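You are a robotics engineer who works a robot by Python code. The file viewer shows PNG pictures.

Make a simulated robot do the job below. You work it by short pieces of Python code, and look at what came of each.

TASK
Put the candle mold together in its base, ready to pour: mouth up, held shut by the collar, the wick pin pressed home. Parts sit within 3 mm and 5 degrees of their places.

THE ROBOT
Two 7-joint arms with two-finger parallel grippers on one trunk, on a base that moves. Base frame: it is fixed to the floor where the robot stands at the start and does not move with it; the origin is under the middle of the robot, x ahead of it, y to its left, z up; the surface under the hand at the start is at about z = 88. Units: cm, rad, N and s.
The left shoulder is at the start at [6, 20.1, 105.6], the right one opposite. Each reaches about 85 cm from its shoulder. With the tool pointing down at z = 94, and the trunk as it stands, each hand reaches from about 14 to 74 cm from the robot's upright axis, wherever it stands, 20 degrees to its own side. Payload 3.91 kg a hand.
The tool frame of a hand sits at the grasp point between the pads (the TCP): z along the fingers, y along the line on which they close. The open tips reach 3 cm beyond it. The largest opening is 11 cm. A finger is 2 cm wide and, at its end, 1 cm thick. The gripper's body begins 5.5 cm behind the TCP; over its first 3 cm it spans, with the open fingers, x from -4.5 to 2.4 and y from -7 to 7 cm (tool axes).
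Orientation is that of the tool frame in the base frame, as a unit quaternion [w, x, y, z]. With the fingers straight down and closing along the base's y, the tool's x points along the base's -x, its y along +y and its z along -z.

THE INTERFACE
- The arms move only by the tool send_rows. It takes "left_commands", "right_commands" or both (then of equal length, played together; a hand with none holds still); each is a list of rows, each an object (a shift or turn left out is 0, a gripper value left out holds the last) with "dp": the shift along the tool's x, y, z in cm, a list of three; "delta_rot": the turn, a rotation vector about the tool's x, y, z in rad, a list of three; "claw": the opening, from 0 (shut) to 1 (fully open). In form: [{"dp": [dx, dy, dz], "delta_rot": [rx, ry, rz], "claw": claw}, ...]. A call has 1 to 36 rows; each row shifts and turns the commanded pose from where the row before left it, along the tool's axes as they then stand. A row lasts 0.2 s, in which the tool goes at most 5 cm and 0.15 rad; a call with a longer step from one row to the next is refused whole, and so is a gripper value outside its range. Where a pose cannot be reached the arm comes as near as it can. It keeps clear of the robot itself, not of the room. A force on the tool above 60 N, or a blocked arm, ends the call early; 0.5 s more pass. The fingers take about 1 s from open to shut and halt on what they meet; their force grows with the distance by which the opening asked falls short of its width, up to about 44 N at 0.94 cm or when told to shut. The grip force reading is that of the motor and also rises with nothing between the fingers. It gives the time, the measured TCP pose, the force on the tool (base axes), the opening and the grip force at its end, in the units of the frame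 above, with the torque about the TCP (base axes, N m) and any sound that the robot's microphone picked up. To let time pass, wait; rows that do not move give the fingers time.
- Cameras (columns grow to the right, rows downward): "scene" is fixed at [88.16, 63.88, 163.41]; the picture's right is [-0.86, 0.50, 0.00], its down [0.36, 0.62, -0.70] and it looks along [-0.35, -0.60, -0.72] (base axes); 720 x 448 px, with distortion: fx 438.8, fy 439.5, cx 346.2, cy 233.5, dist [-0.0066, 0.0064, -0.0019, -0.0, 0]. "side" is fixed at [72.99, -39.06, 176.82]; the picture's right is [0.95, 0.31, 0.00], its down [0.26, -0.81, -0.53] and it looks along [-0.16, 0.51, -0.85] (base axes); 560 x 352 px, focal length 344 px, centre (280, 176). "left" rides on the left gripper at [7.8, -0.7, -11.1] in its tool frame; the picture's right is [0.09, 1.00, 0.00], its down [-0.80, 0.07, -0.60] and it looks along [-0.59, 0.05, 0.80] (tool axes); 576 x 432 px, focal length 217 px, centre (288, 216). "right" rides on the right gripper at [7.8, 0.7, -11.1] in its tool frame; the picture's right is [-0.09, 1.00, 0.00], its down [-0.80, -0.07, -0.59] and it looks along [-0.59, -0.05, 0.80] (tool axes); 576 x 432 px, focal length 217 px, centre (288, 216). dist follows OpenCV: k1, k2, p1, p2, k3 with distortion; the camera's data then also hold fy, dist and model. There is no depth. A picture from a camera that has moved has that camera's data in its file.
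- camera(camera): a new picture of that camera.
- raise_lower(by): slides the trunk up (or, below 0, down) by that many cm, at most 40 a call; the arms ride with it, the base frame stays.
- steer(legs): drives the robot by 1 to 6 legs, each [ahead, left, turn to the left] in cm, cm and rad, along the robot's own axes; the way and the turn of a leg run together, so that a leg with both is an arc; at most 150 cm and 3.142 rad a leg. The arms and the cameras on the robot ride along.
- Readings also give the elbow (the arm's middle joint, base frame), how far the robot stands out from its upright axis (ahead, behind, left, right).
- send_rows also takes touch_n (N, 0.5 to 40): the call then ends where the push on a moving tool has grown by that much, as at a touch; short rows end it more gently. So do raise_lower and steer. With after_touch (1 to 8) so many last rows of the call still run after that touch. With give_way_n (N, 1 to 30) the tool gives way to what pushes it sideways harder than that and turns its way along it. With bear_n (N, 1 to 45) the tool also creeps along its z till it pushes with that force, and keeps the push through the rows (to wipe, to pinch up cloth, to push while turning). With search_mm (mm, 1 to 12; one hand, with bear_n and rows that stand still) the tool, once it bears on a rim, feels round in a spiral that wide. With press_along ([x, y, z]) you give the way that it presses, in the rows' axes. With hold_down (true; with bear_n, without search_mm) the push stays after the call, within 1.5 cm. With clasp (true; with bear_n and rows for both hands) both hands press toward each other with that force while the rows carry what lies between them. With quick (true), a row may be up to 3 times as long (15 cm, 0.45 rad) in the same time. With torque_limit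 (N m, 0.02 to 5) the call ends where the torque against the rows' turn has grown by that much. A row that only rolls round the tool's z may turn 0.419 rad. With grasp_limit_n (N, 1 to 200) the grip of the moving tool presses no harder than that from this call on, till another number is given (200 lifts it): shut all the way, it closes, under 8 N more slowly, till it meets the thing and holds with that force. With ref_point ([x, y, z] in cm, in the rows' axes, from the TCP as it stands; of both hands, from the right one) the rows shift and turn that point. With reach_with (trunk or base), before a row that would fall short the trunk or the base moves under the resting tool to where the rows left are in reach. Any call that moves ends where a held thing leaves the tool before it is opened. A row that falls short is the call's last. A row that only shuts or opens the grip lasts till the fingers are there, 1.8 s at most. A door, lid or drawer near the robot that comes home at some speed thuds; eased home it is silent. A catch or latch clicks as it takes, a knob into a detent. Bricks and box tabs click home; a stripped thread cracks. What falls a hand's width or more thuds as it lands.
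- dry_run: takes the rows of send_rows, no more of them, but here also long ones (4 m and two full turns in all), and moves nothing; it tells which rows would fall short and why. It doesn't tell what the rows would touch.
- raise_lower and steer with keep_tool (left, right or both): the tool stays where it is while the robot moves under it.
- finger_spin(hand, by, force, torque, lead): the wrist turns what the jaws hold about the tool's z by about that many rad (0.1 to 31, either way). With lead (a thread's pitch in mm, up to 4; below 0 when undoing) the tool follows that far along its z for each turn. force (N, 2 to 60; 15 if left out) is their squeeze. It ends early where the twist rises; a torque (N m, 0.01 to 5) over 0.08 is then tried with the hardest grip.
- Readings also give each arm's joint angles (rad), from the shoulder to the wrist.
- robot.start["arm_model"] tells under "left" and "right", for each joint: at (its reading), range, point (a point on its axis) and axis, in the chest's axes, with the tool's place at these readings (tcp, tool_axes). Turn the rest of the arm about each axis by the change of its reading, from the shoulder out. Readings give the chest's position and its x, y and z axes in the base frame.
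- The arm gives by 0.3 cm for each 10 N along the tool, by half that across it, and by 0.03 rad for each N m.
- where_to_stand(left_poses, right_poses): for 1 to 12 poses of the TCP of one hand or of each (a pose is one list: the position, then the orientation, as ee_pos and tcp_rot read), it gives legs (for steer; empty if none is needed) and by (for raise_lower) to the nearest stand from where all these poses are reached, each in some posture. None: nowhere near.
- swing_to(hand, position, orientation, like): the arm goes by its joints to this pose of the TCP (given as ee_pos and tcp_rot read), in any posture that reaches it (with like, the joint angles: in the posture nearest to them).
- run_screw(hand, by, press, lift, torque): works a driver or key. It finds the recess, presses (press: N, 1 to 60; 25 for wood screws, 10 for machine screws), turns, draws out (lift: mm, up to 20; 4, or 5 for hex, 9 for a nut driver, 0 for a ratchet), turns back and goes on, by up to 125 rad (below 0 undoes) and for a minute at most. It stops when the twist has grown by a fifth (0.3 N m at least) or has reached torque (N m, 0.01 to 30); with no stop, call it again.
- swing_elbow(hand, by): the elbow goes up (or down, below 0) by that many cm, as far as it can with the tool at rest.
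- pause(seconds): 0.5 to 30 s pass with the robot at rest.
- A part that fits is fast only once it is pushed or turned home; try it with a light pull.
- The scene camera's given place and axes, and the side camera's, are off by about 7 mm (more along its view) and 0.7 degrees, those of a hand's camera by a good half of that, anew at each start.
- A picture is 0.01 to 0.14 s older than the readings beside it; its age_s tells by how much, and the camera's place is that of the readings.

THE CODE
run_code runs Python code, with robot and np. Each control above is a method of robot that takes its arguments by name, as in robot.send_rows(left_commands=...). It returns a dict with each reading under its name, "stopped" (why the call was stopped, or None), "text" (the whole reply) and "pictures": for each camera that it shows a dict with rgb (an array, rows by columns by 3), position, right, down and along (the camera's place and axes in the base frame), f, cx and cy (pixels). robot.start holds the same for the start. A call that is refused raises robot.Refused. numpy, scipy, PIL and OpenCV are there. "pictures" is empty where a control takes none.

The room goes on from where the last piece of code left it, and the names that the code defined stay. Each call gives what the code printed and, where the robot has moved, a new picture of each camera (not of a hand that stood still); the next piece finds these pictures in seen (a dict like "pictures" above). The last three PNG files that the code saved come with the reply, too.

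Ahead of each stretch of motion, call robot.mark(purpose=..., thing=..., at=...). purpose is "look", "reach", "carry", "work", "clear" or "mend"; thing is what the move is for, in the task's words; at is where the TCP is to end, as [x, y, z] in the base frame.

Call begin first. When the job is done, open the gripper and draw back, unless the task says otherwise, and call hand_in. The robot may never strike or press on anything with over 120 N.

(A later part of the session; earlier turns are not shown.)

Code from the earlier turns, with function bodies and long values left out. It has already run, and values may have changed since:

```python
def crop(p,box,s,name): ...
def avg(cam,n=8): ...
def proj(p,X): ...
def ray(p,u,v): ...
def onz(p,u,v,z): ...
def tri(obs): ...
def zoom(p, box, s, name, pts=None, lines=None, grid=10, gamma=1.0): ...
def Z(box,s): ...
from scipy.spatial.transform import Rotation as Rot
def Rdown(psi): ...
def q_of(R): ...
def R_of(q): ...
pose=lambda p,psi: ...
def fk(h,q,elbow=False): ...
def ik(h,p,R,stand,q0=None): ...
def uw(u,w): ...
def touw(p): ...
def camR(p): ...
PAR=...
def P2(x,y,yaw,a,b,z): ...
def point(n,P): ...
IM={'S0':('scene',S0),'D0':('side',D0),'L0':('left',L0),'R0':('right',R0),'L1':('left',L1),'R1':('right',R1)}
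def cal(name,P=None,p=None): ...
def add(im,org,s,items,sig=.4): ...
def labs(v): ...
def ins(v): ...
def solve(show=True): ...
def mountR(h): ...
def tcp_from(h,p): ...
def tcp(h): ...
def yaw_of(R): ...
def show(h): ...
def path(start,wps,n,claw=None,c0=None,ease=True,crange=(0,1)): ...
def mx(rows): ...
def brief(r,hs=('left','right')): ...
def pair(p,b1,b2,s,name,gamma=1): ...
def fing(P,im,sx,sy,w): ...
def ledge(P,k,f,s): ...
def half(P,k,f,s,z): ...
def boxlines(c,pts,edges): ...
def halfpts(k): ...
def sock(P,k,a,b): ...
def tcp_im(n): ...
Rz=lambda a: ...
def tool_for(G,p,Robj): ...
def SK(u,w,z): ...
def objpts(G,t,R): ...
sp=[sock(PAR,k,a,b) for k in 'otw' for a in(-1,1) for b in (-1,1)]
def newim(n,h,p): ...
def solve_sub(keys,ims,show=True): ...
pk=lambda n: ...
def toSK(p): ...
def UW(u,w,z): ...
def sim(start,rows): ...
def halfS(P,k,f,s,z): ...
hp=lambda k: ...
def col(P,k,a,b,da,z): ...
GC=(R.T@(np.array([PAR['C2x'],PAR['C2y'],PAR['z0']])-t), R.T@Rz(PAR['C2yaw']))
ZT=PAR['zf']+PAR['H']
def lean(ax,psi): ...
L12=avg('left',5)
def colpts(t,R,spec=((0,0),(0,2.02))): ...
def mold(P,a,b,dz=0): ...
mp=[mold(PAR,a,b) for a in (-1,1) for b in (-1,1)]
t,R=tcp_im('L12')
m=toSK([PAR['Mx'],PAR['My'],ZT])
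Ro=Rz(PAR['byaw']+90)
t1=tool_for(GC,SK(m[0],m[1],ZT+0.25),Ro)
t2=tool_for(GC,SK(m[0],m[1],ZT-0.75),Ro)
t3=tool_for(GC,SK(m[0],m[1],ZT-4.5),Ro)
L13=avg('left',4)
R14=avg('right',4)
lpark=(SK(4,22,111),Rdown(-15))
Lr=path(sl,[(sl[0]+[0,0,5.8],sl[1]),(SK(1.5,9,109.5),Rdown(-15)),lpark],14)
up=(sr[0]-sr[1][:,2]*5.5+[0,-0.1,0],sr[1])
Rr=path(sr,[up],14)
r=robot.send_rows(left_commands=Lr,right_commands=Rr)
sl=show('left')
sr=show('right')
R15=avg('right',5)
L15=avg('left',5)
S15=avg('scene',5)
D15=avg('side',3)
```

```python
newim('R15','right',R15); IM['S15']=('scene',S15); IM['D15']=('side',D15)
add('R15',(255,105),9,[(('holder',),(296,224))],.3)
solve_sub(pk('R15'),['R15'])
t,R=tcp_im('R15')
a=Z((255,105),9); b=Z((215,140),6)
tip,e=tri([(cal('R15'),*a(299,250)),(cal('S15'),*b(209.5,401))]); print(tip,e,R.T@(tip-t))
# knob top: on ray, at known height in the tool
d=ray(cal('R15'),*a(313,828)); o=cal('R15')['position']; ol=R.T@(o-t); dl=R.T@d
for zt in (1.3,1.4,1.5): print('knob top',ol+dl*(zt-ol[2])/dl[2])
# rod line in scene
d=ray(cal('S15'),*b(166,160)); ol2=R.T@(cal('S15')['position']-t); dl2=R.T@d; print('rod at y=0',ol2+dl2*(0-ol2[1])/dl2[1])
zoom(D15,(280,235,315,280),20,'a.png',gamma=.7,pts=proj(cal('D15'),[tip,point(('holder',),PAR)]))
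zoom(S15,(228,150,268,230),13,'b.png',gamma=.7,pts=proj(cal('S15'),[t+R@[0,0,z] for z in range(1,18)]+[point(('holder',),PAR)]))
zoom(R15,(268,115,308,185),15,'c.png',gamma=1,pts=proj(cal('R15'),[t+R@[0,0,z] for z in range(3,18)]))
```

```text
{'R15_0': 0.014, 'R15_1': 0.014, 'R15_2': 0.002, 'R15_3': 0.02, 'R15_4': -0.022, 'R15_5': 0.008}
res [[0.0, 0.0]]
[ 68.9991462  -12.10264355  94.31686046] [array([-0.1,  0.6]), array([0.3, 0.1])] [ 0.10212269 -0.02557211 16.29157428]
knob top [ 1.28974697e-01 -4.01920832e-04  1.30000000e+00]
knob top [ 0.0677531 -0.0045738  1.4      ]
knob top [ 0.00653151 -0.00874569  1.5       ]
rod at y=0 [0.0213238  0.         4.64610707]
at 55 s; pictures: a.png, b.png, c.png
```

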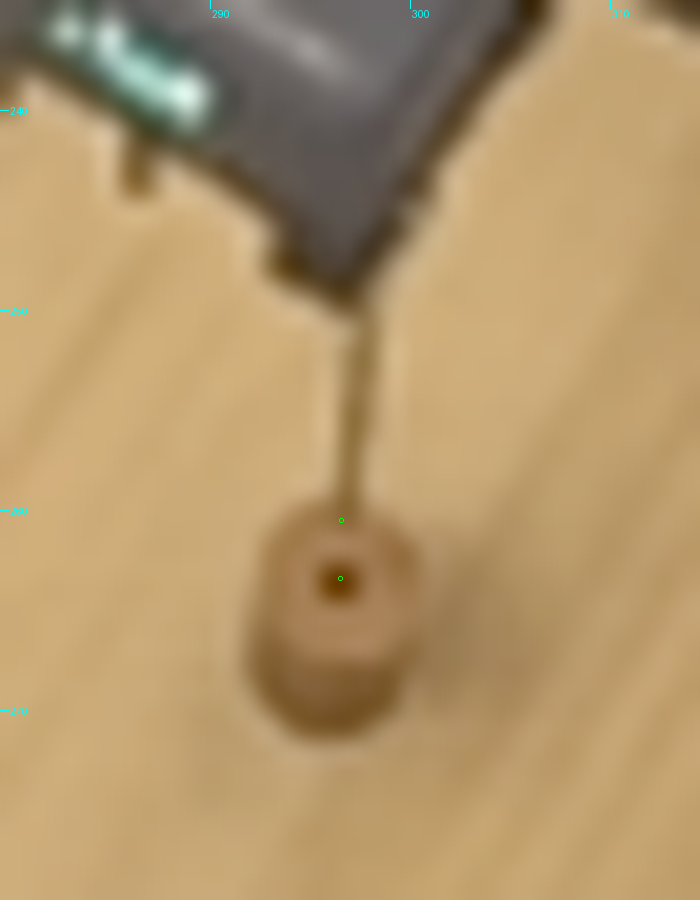

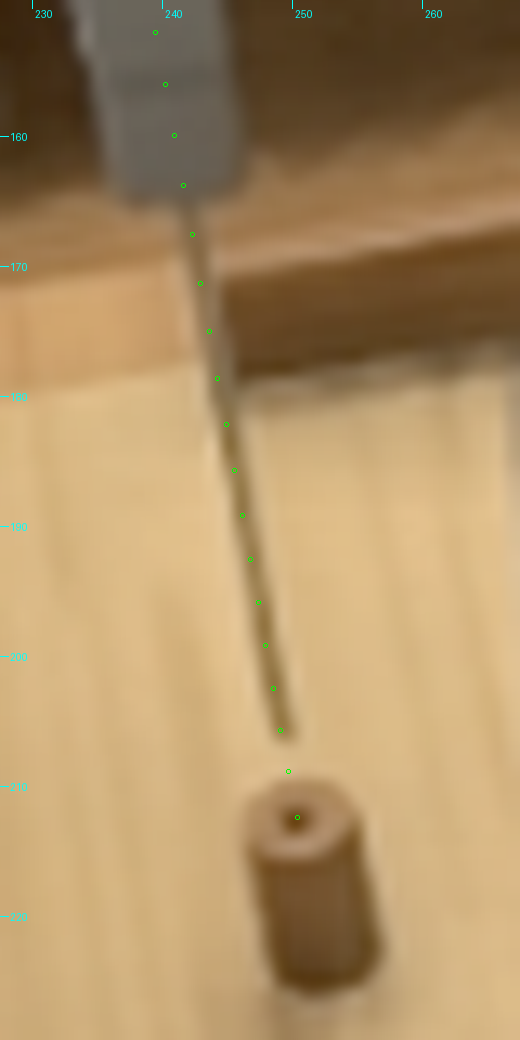

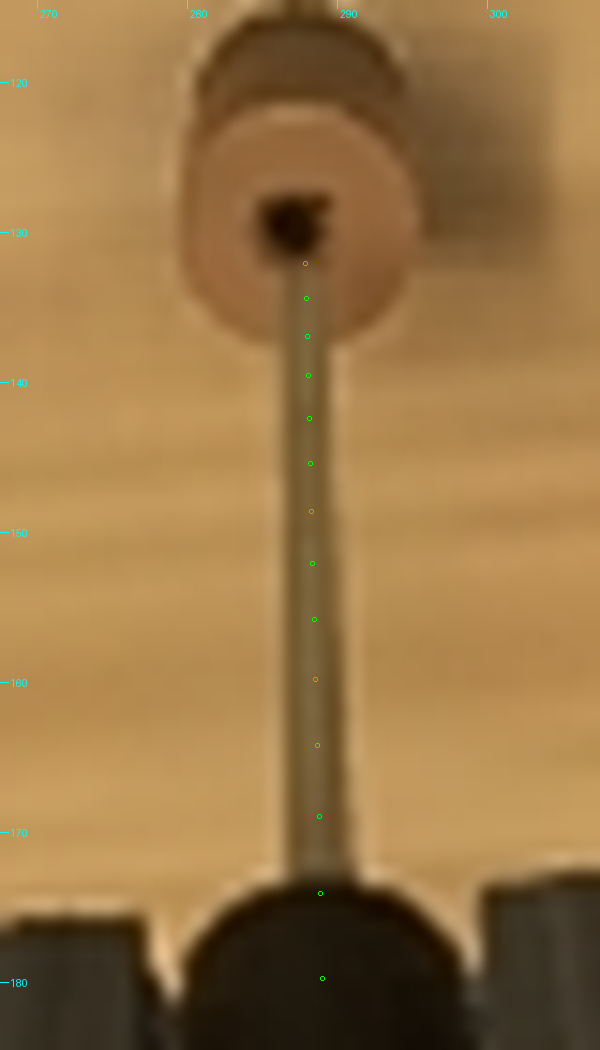

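```python
TIP=np.array([0.05,-0.02,16.1])
Rv=Rdown(-15)
hov=(SK(0,0,ZT+0.8)-Rv@TIP,Rv)
sr=(t,R)
Rr=path(sr,[(t*.85+hov[0]*.15+[0,0,3.6],Rv),(t*.4+hov[0]*.6+[0,0,3.6],Rv),(t*.1+hov[0]*.9+[0,0,1.7],Rv),hov],13)
print(mx(Rr))
for (pl,Rl) in sim(sr,Rr): print(np.round(toSK(pl+Rl@TIP),1))
d=robot.dry_run(right_commands=Rr)['text']; print(d)
if d.startswith('every row'):
    robot.mark(purpose="carry",thing="wick pin",at=hov[0].round(1).tolist())
    r=robot.send_rows(right_commands=Rr); brief(r,['right'])
    sr=show('right'); print('tip',toSK(sr[0]+sr[1]@TIP))
    R16=avg('right',5); L16=avg('left',4); D16=avg('side',4)
    circ=[SK(1.55*np.cos(a),1.55*np.sin(a),ZT) for a in np.arange(0,6.28,.785)]+[SK(0,0,ZT)]
    zoom(R16,(250,80,330,210),9,'a.png',gamma=.7,pts=proj(cal('right',p=R16),mp+circ+[sr[0]+sr[1]@TIP]))
    zoom(L16,(0,20,150,135),7,'b.png',gamma=.7,pts=proj(cal('left',p=L16),mp+circ+[sr[0]+sr[1]@TIP]))
```

```text
(np.float64(2.854180520350178), np.float64(0.009711217090518438))
[  9.7 -19.5  95.3]
[  9.3 -18.8  96.6]
[  8.7 -17.8  98.1]
[  8.  -16.4  99.4]
[  7.1 -14.6 100.5]
[  6.  -12.3 101.5]
[  4.8  -9.9 102.2]
[  3.6  -7.5 102.6]
[  2.6  -5.3 102.8]
[  1.6  -3.3 102.9]
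[  0.9  -1.8 102.9]
[  0.3  -0.7 102.4]
[  0.  -0. 102.]
every row is in reach
t 58.4 stopped None
right [65.0, 9.68, 117.92] F [-1.0, 0.0, 1.0] M [0.01, 0.02, -0.03] grip 1.43 44.2
  > right joints allow a turn about the tool's z of: [2.793, -3.84]
right [ 64.73   9.66 117.94] yaw -15.0 z-axis [-6.0e-04 -3.7e-03 -1.0e+00]
tip [ 8.95009678e-02 -5.99987303e-02  1.01835975e+02]
at 58 s; pictures: scene, right, side, a.png, b.png
```

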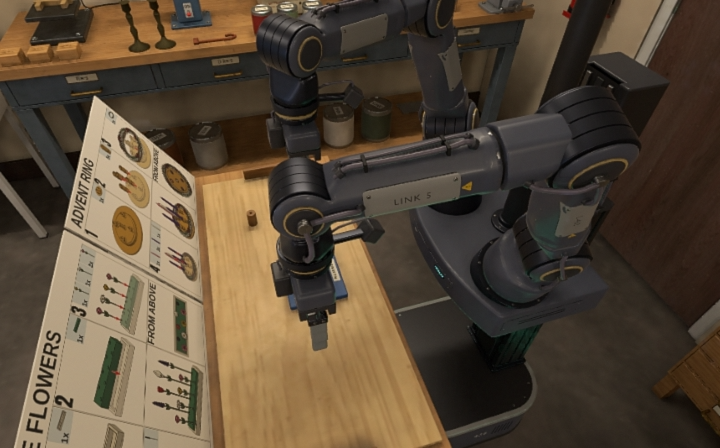

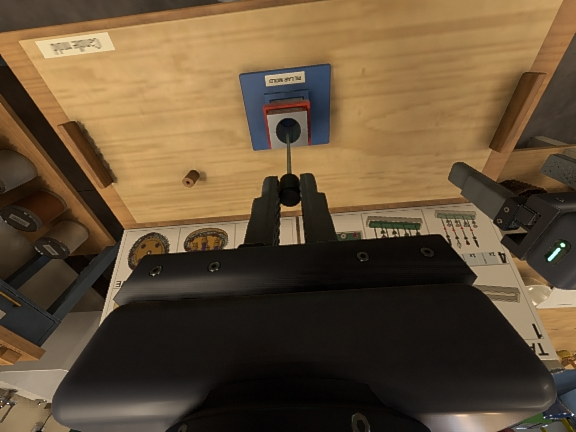

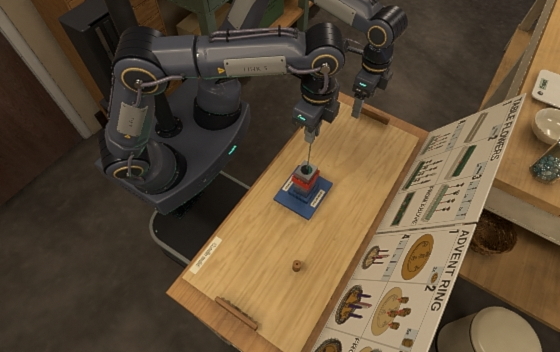

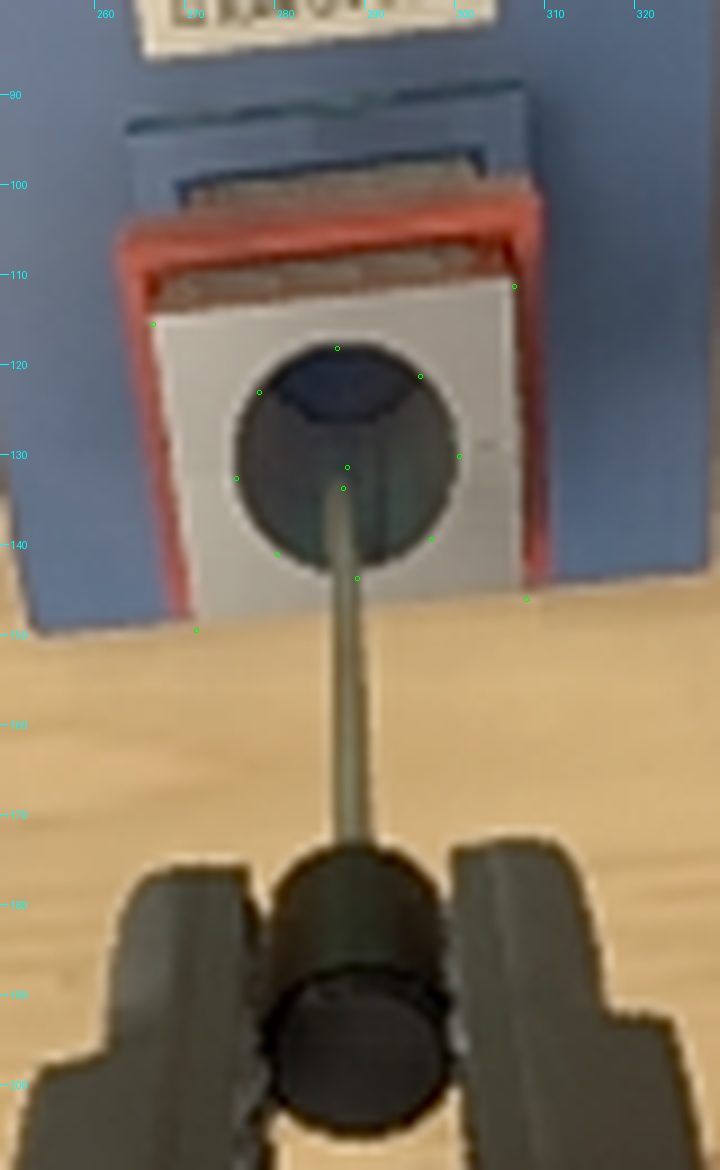

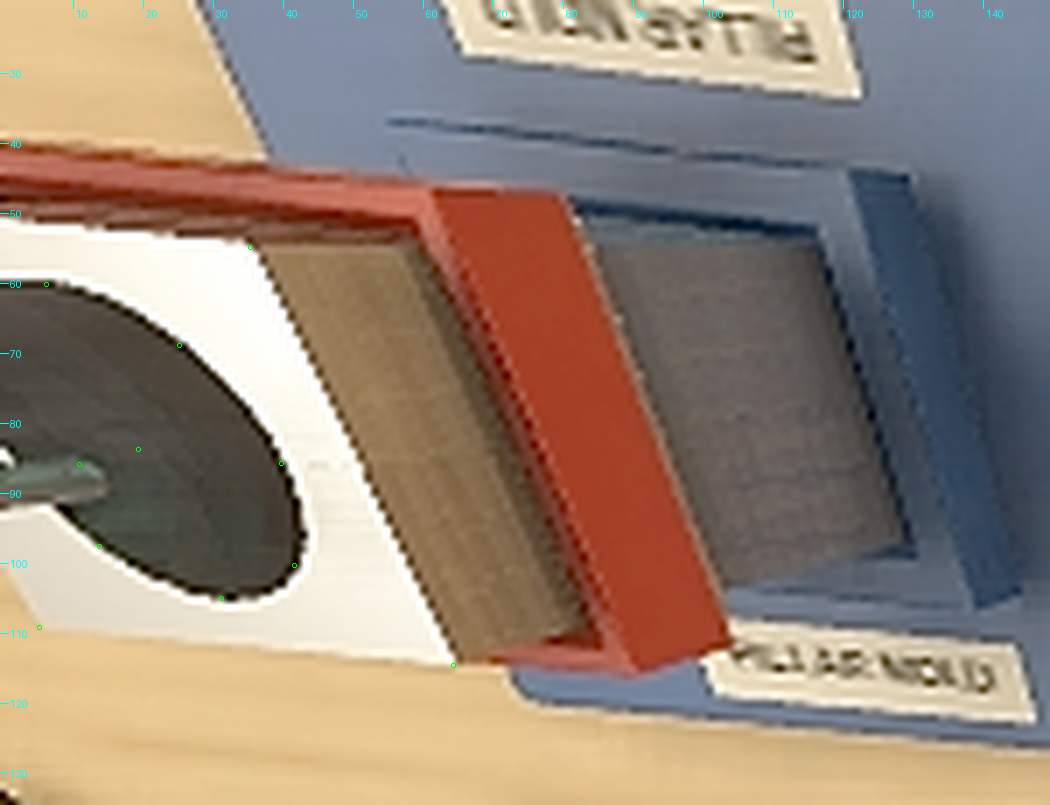

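```python
newim('R16','right',R16); newim('L16','left',L16)
add('R16',(250,80),9,[(('lab',-1,'i',-1),(144,60)),(('lab',-1,'i',1),(497,20)),((sock,'o',-1,-1),(124,134)),((sock,'o',-1,1),(527,88)),((mold,-1,-1),(151,315)),((mold,-1,1),(514,276)),((mold,1,-1),(193,620)),((mold,1,1),(524,588))],.35)
add('L16',(0,20),7,[(('lab',-1,'i',-1),(464,54)),(('lab',-1,'i',1),(862,101)),((sock,'o',-1,1),(849,169)),((mold,-1,1),(253,243)),((mold,1,1),(456,665)),((mold,1,-1),(42,625)),(('lab',1,'o',1),(1036,724)),(('lab',1,'o',-1),(712,694))],.4)
solve_sub(['Mx','My']+pk('R16')+pk('L16'),['R16','L16'])
t,R=tcp_im('R16')
tp,e=tri([(cal('R16'),*Z((250,80),9)(340,482)),(cal('L16'),*Z((0,20),7)(90,478))]); print('tip',toSK(tp),e,'in tool',R.T@(tp-t),'mold',toSK([PAR['Mx'],PAR['My'],0]))
TIP=R.T@(tp-t); TIP[2]=16.15
ax=TIP-np.array([0.05,0,1.4]); ax/=np.linalg.norm(ax); print(ax)
Rv=Rdown(-15)@Rot.from_rotvec(np.cross(ax,[0,0,1.])).as_matrix(); print(Rv@ax)
w1=(SK(0,0,99.5)-Rv@TIP,Rv); w2=(SK(0,0,92.0)-Rv@TIP,Rv)
Rr=path((t,R),[w1,w2],9); print(mx(Rr))
robot.mark(purpose="carry",thing="wick pin",at=w2[0].round(1).tolist())
r=robot.send_rows(right_commands=Rr); brief(r,['right'])
sr=show('right'); print('tip',toSK(sr[0]+sr[1]@TIP))
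R17=avg('right',4); L17=avg('left',3)
zoom(R17,(240,95,340,215),9,'a.png',gamma=.7,pts=proj(cal('right',p=R17),mp+circ+[sr[0]+sr[1]@TIP]))
zoom(L17,(0,20,150,135),7,'b.png',gamma=.7,pts=proj(cal('L16'),mp+circ))
```

```text
{'Mx': 64.597, 'My': 9.729, 'R16_0': 0.077, 'R16_1': 0.02, 'R16_2': 0.027, 'R16_3': 0.013, 'R16_4': -0.079, 'R16_5': 0.009, 'L16_0': -0.004, 'L16_1': 0.015, 'L16_2': 0.021, 'L16_3': 0.006, 'L16_4': -0.053, 'L16_5': 0.023}
res [[0.1, -0.1], [-0.2, 0.1], [0.0, -0.3], [-0.1, 0.0], [0.0, -0.1], [-0.1, 0.1], [0.2, 0.2], [0.2, 0.3], [-0.4, 0.1], [0.2, -0.1], [0.1, 0.1], [0.0, 0.2], [-0.1, -0.4], [-0.2, -0.1], [0.2, 0.1], [0.3, 0.2]]
tip [ 1.86339931e-01 -5.81950457e-02  1.01783306e+02] [array([-0. ,  0.5]), array([-0.2, -0.9])] in tool [ 0.05762144 -0.07417428 16.18907191] mold [-0.01412213  0.04701697  0.        ]
[ 5.16701346e-04 -5.02870062e-03  9.99987223e-01]
[-7.66916626e-09 -2.01187654e-08 -1.00000000e+00]
(np.float64(1.5212823398310034), np.float64(0.003268185599642035))
t 61.4 stopped None
right [64.57, 9.65, 108.22] F [0.7, -0.2, 0.1] M [0.0, 0.01, 0.0] grip 1.43 44.0
  > right joints allow a turn about the tool's z of: [3.142, -4.014]
right [ 64.51   9.71 108.26] yaw -14.87 z-axis [ 0.0043  0.004  -1.    ]
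tip [-9.63108671e-02  8.45229237e-03  9.21113241e+01]
at 61 s; pictures: scene, right, side, a.png, b.png
```

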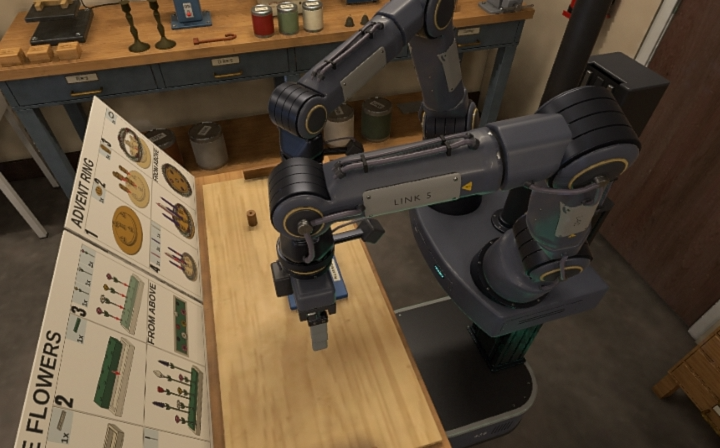

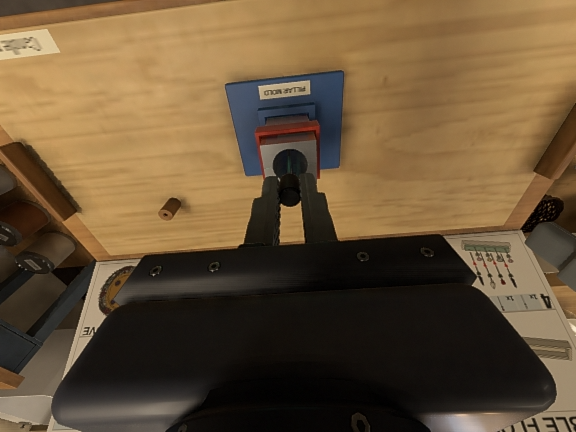

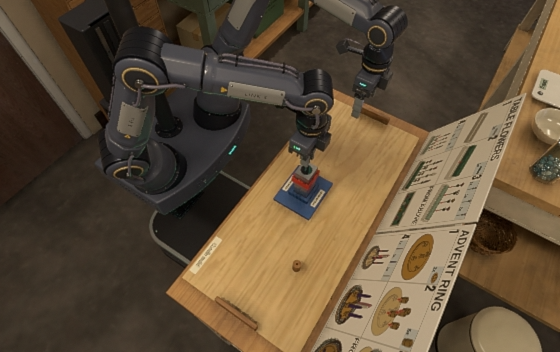

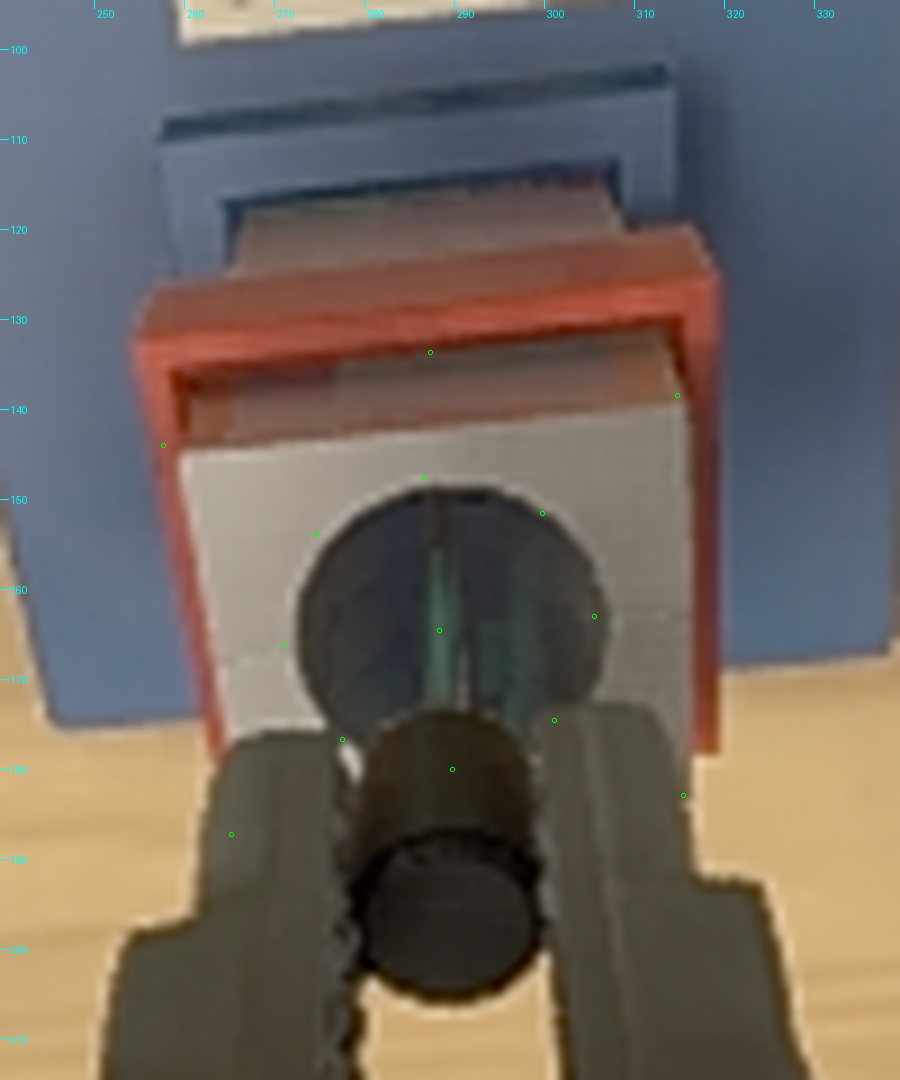

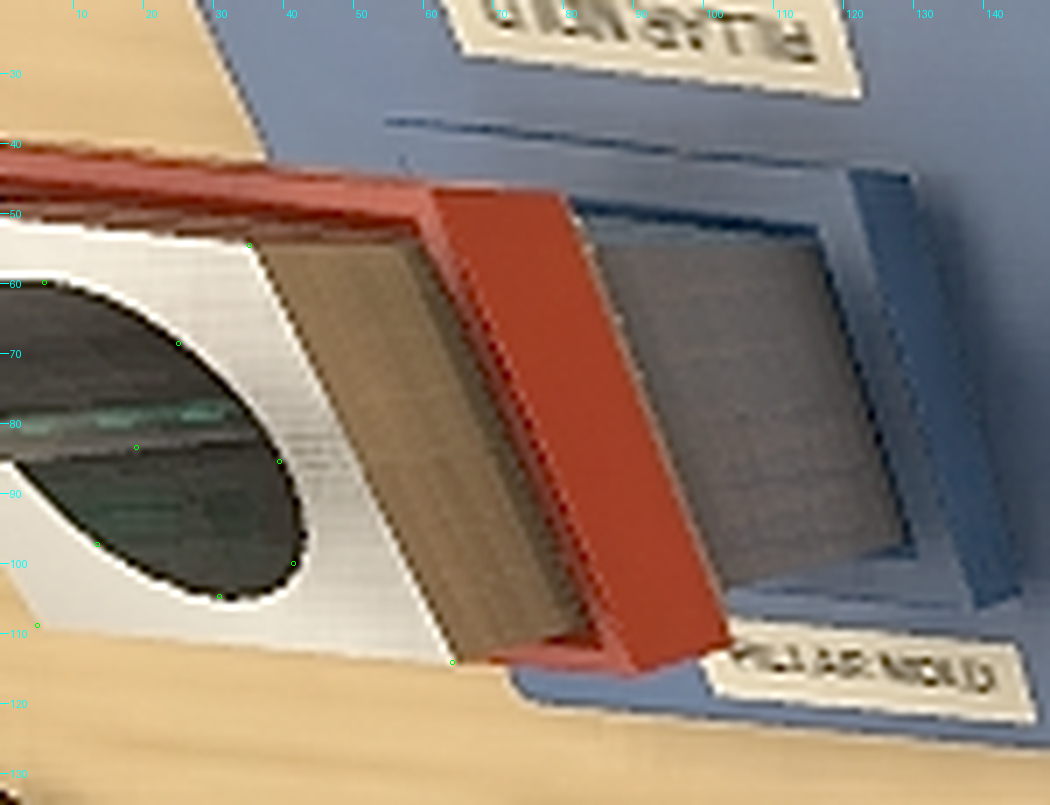

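```python
newim('R17','right',R17)
add('R17',(240,95),9,[(('lab',-1,'i',-1),(179,46)),((sock,'o',-1,-1),(159,142)),((sock,'o',-1,1),(675,84)),((sock,'t',-1,-1),(220,201)),((sock,'t',-1,1),(621,158)),((mold,-1,-1),(178,454)),((mold,-1,1),(689,403))],.35)
solve_sub(pk('R17'),['R17'])
t,R=tcp_im('R17'); print('tip',toSK(t+R@TIP),'knob',toSK(t+R@[0.05,0,1.4]))
w1=(SK(0,0.02,91.3)-Rv@TIP,Rv); w2=(SK(0,0.02,88.9)-Rv@TIP,Rv)
Rr=path((t,R),[w1],3,ease=False)+path(w1,[w2],10,ease=False)
robot.mark(purpose="work",thing="wick pin (press home)",at=(w2[0]+[0,0,.3]).round(1).tolist())
r=robot.send_rows(right_commands=Rr,touch_n=4); brief(r,['right'])
sr=show('right'); print('tip',toSK(sr[0]+sr[1]@TIP))
R18=avg('right',4); L18=avg('left',3)
zoom(R18,(240,105,340,215),9,'a.png',gamma=.7,pts=proj(cal('right',p=R18),mp+circ))
zoom(L18,(0,20,150,135),7,'b.png',gamma=.7,pts=proj(cal('L16'),mp+circ))
```

```text
{'R17_0': -0.075, 'R17_1': -0.028, 'R17_2': -0.001, 'R17_3': -0.006, 'R17_4': 0.106, 'R17_5': -0.069}
res [[0.3, -0.2], [-0.5, -0.0], [0.1, 0.3], [0.2, -0.3], [-0.2, -0.0], [-0.1, -0.0], [0.0, 0.1]]
tip [-2.10320595e-01 -6.26986926e-02  9.20966226e+01] knob [-2.23583807e-01 -5.28861459e-02  1.06846802e+02]
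t 64.2 stopped stopped in row 12 (right hand): the force on the tool changed by as much as was asked; the commanded pose now lies on the row's line, as far along as the tool got
right [64.71, 9.68, 105.81] F [-0.2, -0.8, -2.4] M [-0.04, -0.02, 0.0] grip 1.43 43.9
  > right joints allow a turn about the tool's z of: [3.142, -4.014]
  > stopped in row 12 (right hand): the force on the tool changed by as much as was asked; the commanded pose now lies on the row's line, as far along as the tool got
right [ 64.65   9.58 105.91] yaw -14.97 z-axis [ 1.0e-04  5.7e-03 -1.0e+00]
tip [-3.40104332e-03 -6.46827255e-02  8.97558599e+01]
at 64 s; pictures: scene, right, side, a.png, b.png
```

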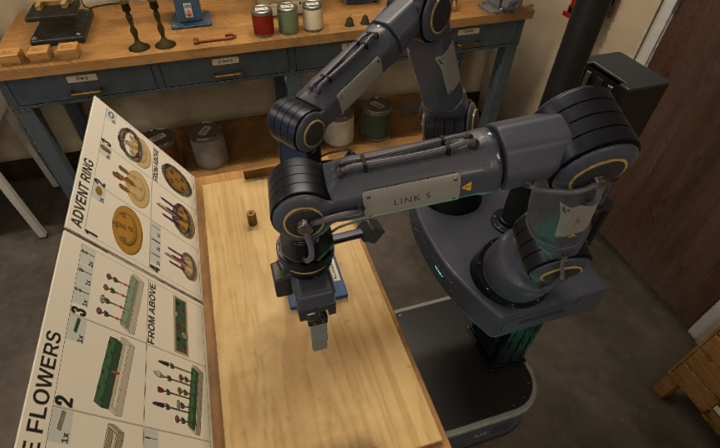

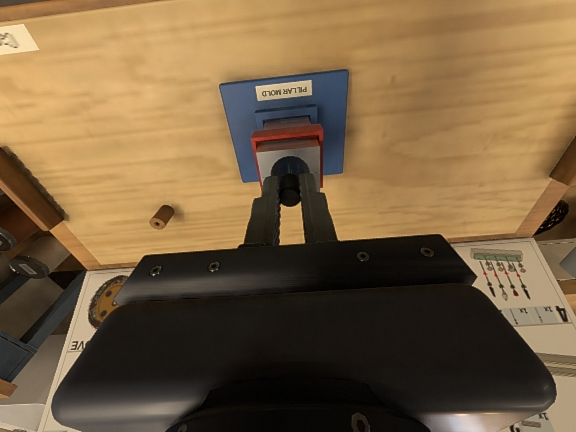

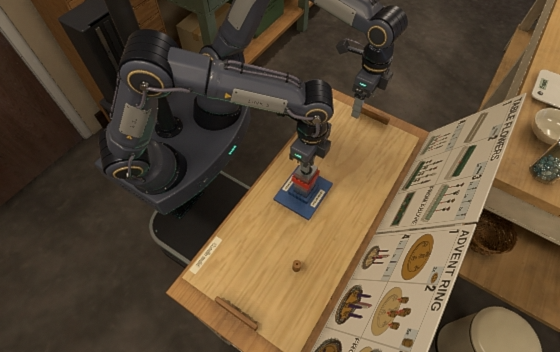

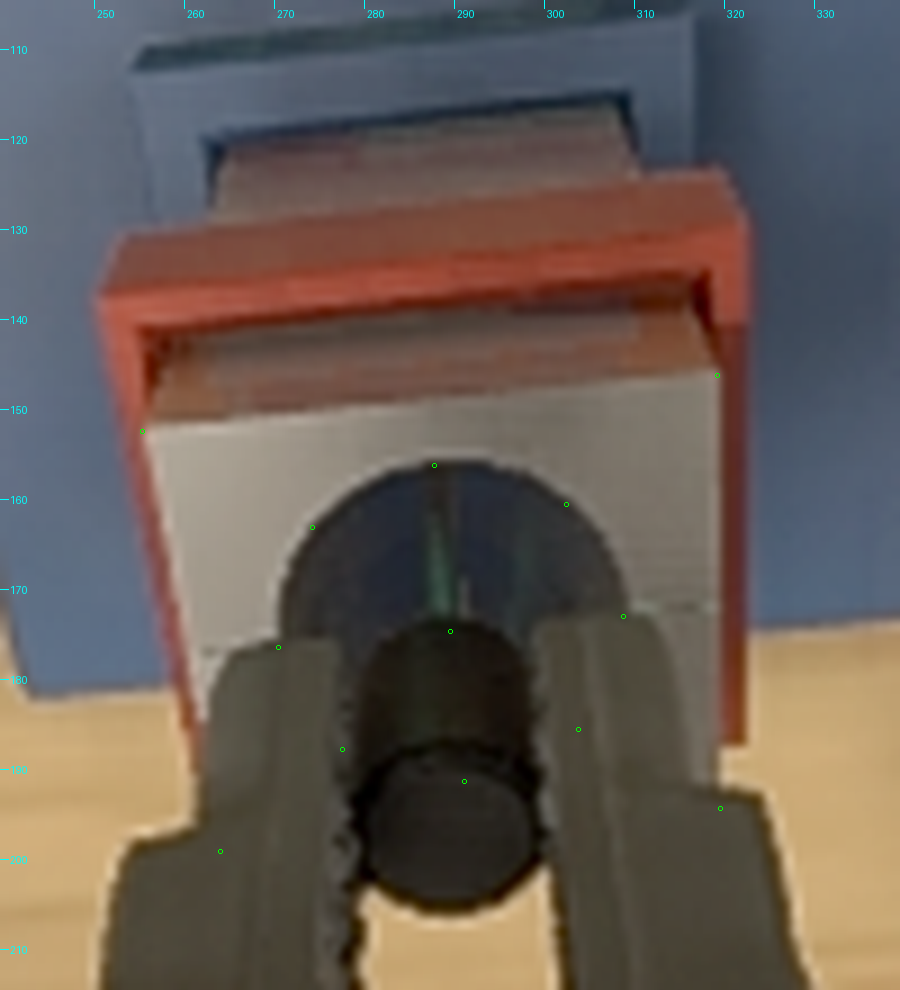

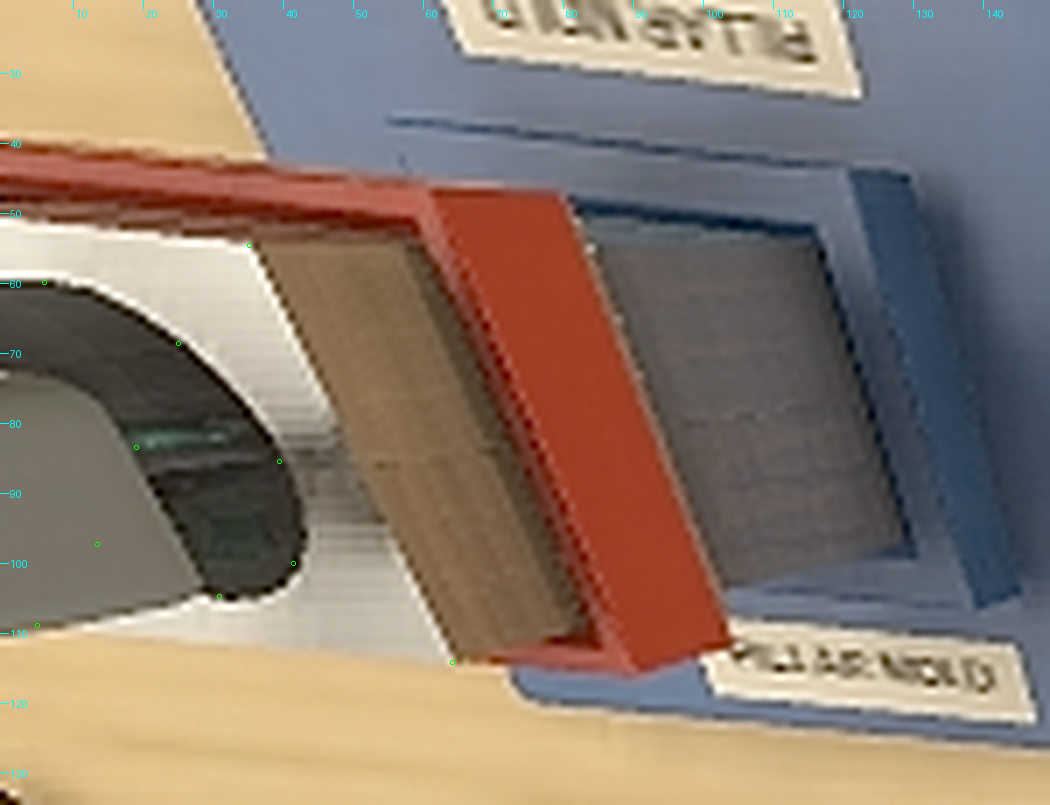

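```python
robot.mark(purpose="work",thing="wick pin (press home)",at=(sr[0]+[0,0,-.7]).round(1).tolist())
r=robot.send_rows(right_commands=[{'dp':[0,0,0.14]}]*12,touch_n=25); brief(r,['right'])
sr=show('right'); print('tip',toSK(sr[0]+sr[1]@TIP))
R19=avg('right',4); L19=avg('left',3)
zoom(R19,(240,105,340,215),9,'a.png',gamma=.7,pts=proj(cal('right',p=R19),mp+circ))
zoom(L19,(0,20,150,135),7,'b.png',gamma=.7,pts=proj(cal('L16'),mp+circ))
```

```text
t 67.0 stopped None
right [64.74, 9.61, 105.07] F [-1.8, -1.5, 20.7] M [-0.2, 0.22, 0.02] grip 1.43 43.8
  > right joints allow a turn about the tool's z of: [3.142, -4.014]
  > heard: snap
right [ 64.64   9.74 105.34] yaw -14.94 z-axis [-3.0e-04  6.3e-03 -1.0e+00]
tip [-6.65867650e-02  9.50272996e-02  8.91912483e+01]
at 67 s; pictures: scene, right, side, a.png, b.png
```

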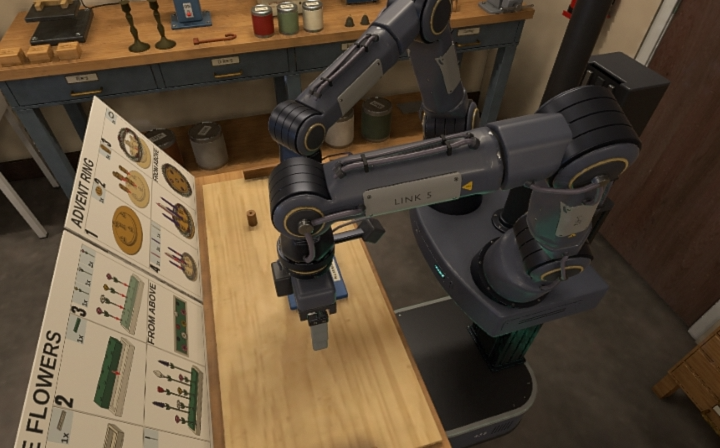

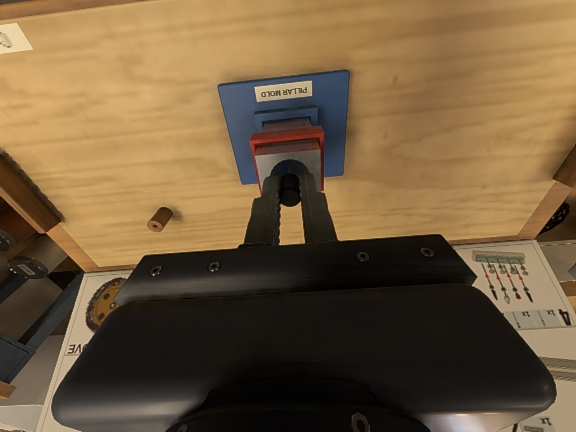

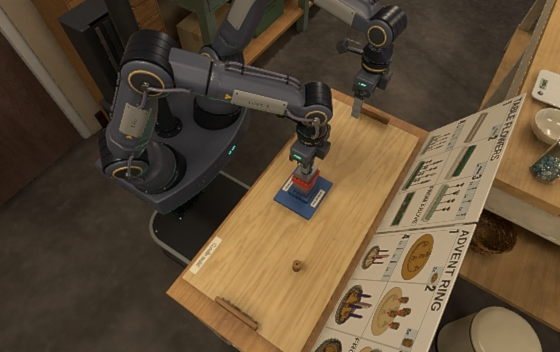

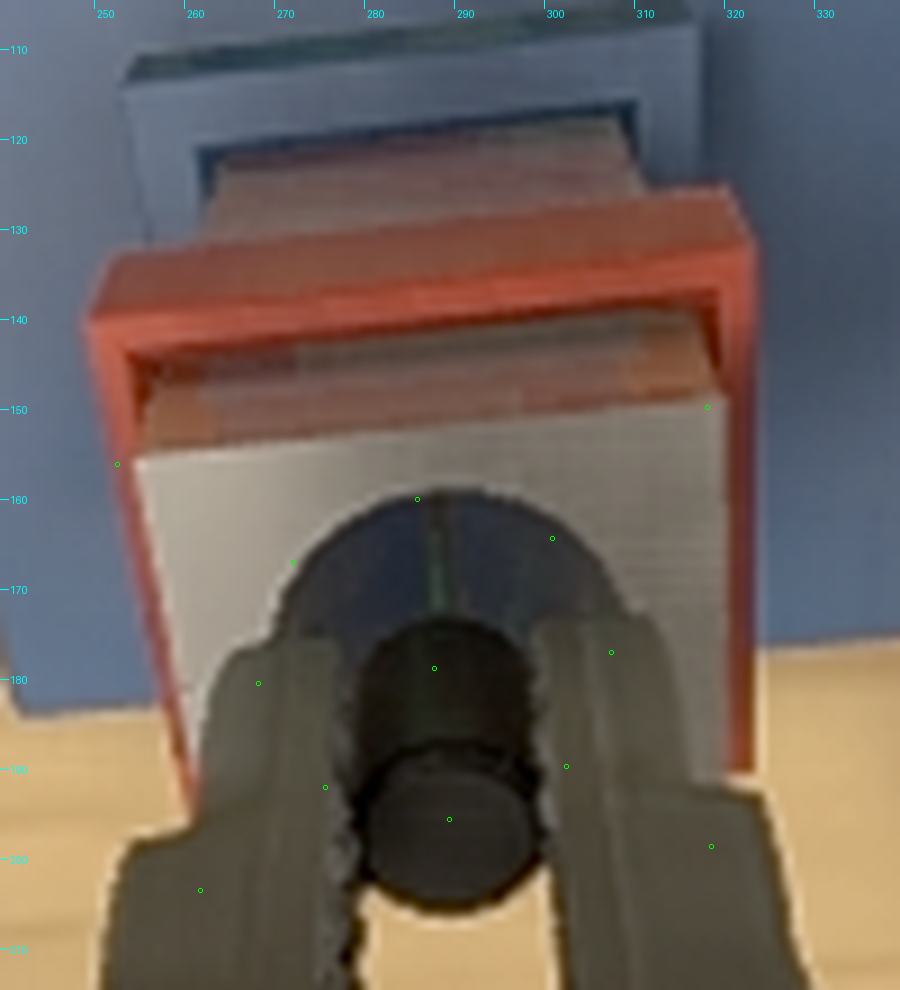

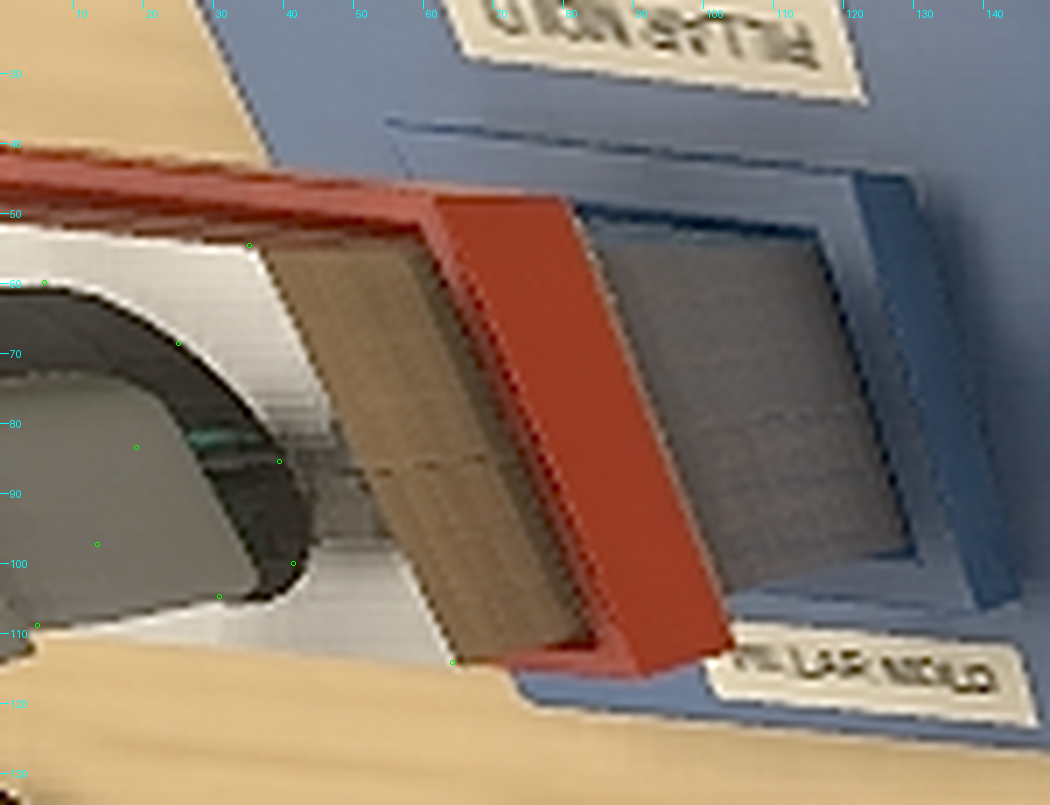

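```python
robot.mark(purpose="work",thing="wick pin (light pull to check the fit)",at=(sr[0]+[0,0,.05]).round(1).tolist())
r=robot.send_rows(right_commands=[{'dp':[0,0,-0.4]},{'dp':[0,0,-0.35]},{'dp':[0,0,-0.2]},{'dp':[0,0,-0.12]},{},{},{}]); brief(r,['right'])
sr=show('right'); print('tip',toSK(sr[0]+sr[1]@TIP))
R20=avg('right',4); L20=avg('left',3)
zoom(R20,(240,105,340,215),9,'a.png',gamma=.7)
zoom(L20,(0,20,150,135),7,'b.png',gamma=.7,pts=proj(cal('L16'),mp+circ))
```

```text
t 68.5 stopped None
right [64.77, 9.62, 105.09] F [-0.4, -0.3, -1.5] M [-0.03, -0.02, 0.03] grip 1.43 44.3
  > right joints allow a turn about the tool's z of: [3.142, -4.014]
right [ 64.67   9.75 105.36] yaw -14.97 z-axis [-0.0021  0.0059 -1.    ]
tip [-6.79846924e-02  9.70495949e-02  8.92093908e+01]
at 69 s; pictures: scene, side, a.png, b.png
```

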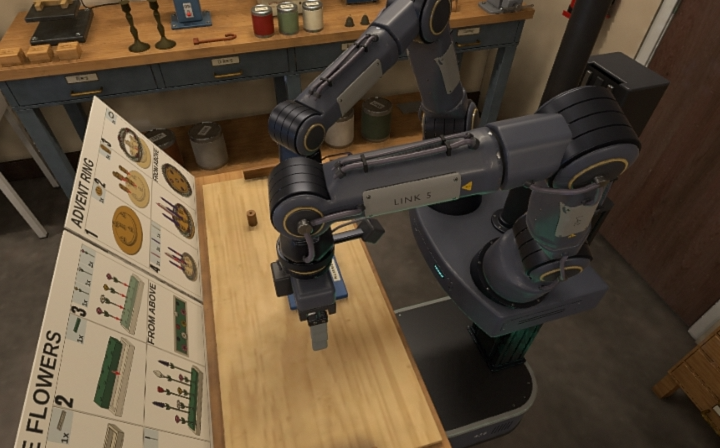

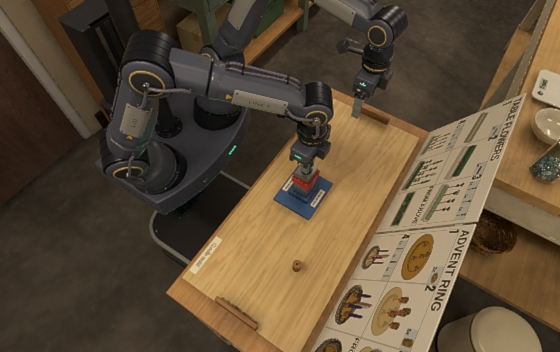

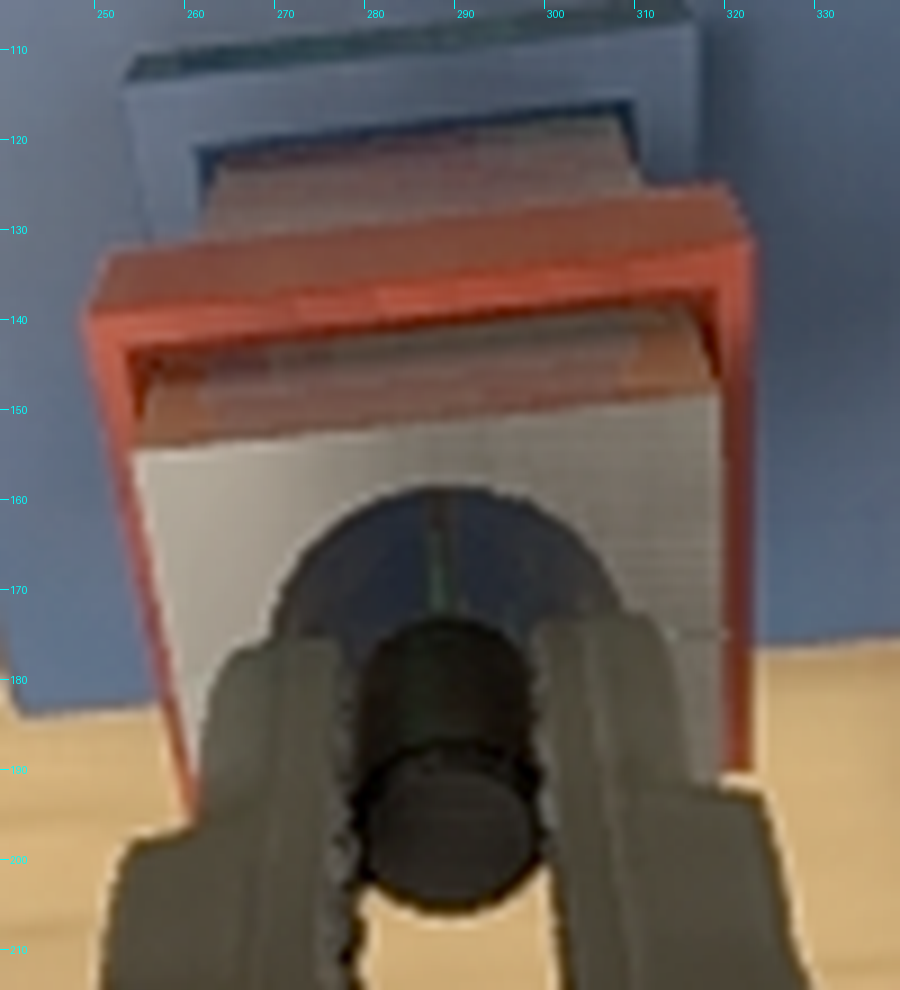

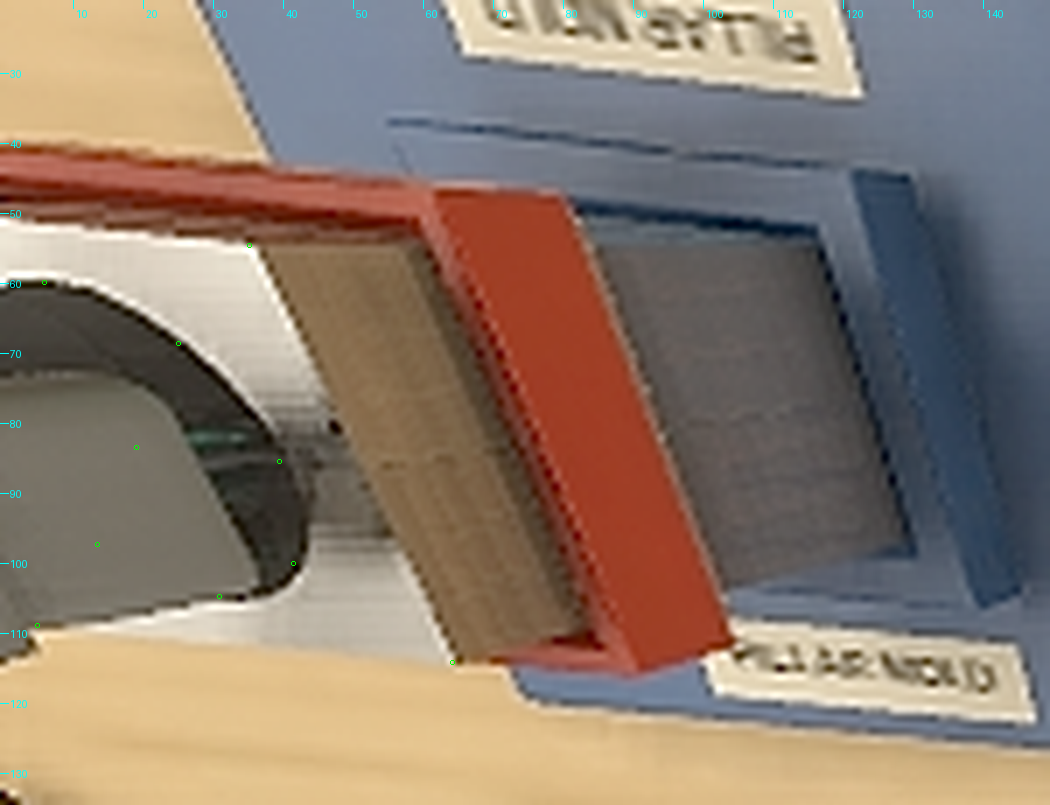

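```python
r=robot.send_rows(right_commands=[{'dp':[0,0,-0.11]},{},{},{}]); brief(r,['right'])
sr=show('right'); print('tip',toSK(sr[0]+sr[1]@TIP))
```

```text
t 69.4 stopped None
right [64.79, 9.51, 105.22] F [0.1, 0.7, -4.2] M [-0.02, 0.09, 0.01] grip 1.43 43.8
  > right joints allow a turn about the tool's z of: [3.142, -4.014]
right [ 64.83   9.7  105.3 ] yaw -15.06 z-axis [-0.0027  0.0071 -1.    ]
tip [8.54304376e-02 9.90255658e-02 8.91516671e+01]
at 69 s; pictures: scene, side
```

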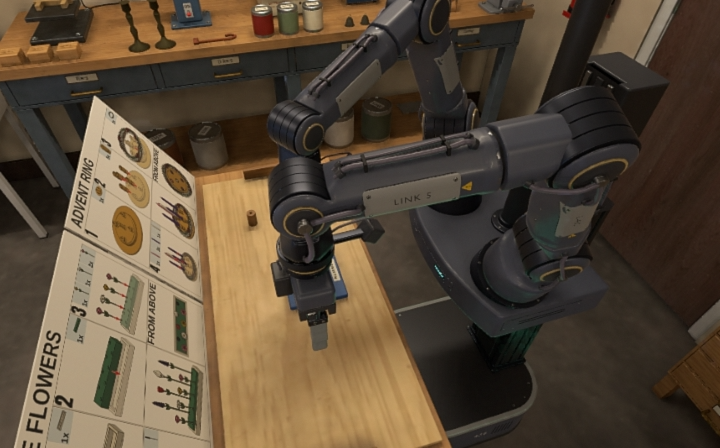

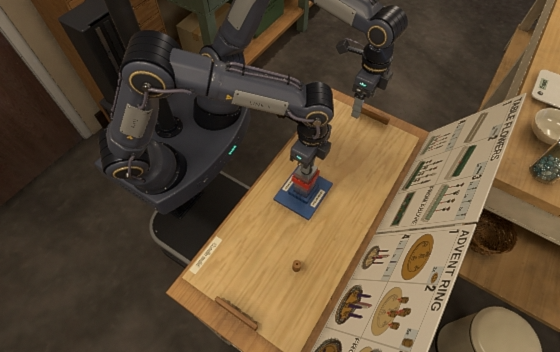

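```python
end=(SK(1,-14,116),Rdown(-15))
Rr=[{'dp':[0,0,0.2]},{'claw':.5}]+path(sr,[(sr[0]+[0,0,5.0],sr[1]),end],10,claw=1.,c0=.5,crange=(.3,1))
robot.mark(purpose="clear",thing="wick pin",at=end[0].round(1).tolist())
r=robot.send_rows(right_commands=Rr); brief(r)
R21=avg('right',5); L21=avg('left',4); D21=avg('side',5)
kn=[SK(0,0,103.85)]
sr=show('right')
zoom(R21,(350,60,480,170),8,'a.png',gamma=.7,pts=proj(cal('right',p=R21),mp+kn))
zoom(L21,(0,10,190,135),6,'b.png',gamma=.7,pts=proj(cal('L16'),mp+kn))
zoom(D21,(265,145,345,230),11,'c.png',gamma=.7,pts=proj(cal('side',p=D21),mp+kn))
```

```text
t 73.6 stopped None
left [74.17, 30.11, 111.02] F [0.8, -0.5, -0.2] M [0.03, 0.02, 0.01] grip 8.4 0.3
right [61.76, -4.28, 115.98] F [0.0, -0.3, -0.4] M [0.0, -0.02, -0.05] grip 11.01 0.2
  > right joints allow a turn about the tool's z of: [3.491, -3.491]
right [ 61.62  -4.21 115.97] yaw -14.86 z-axis [ 0.0074  0.0033 -1.    ]
at 74 s; pictures: scene, right, side, a.png, b.png, c.png
```

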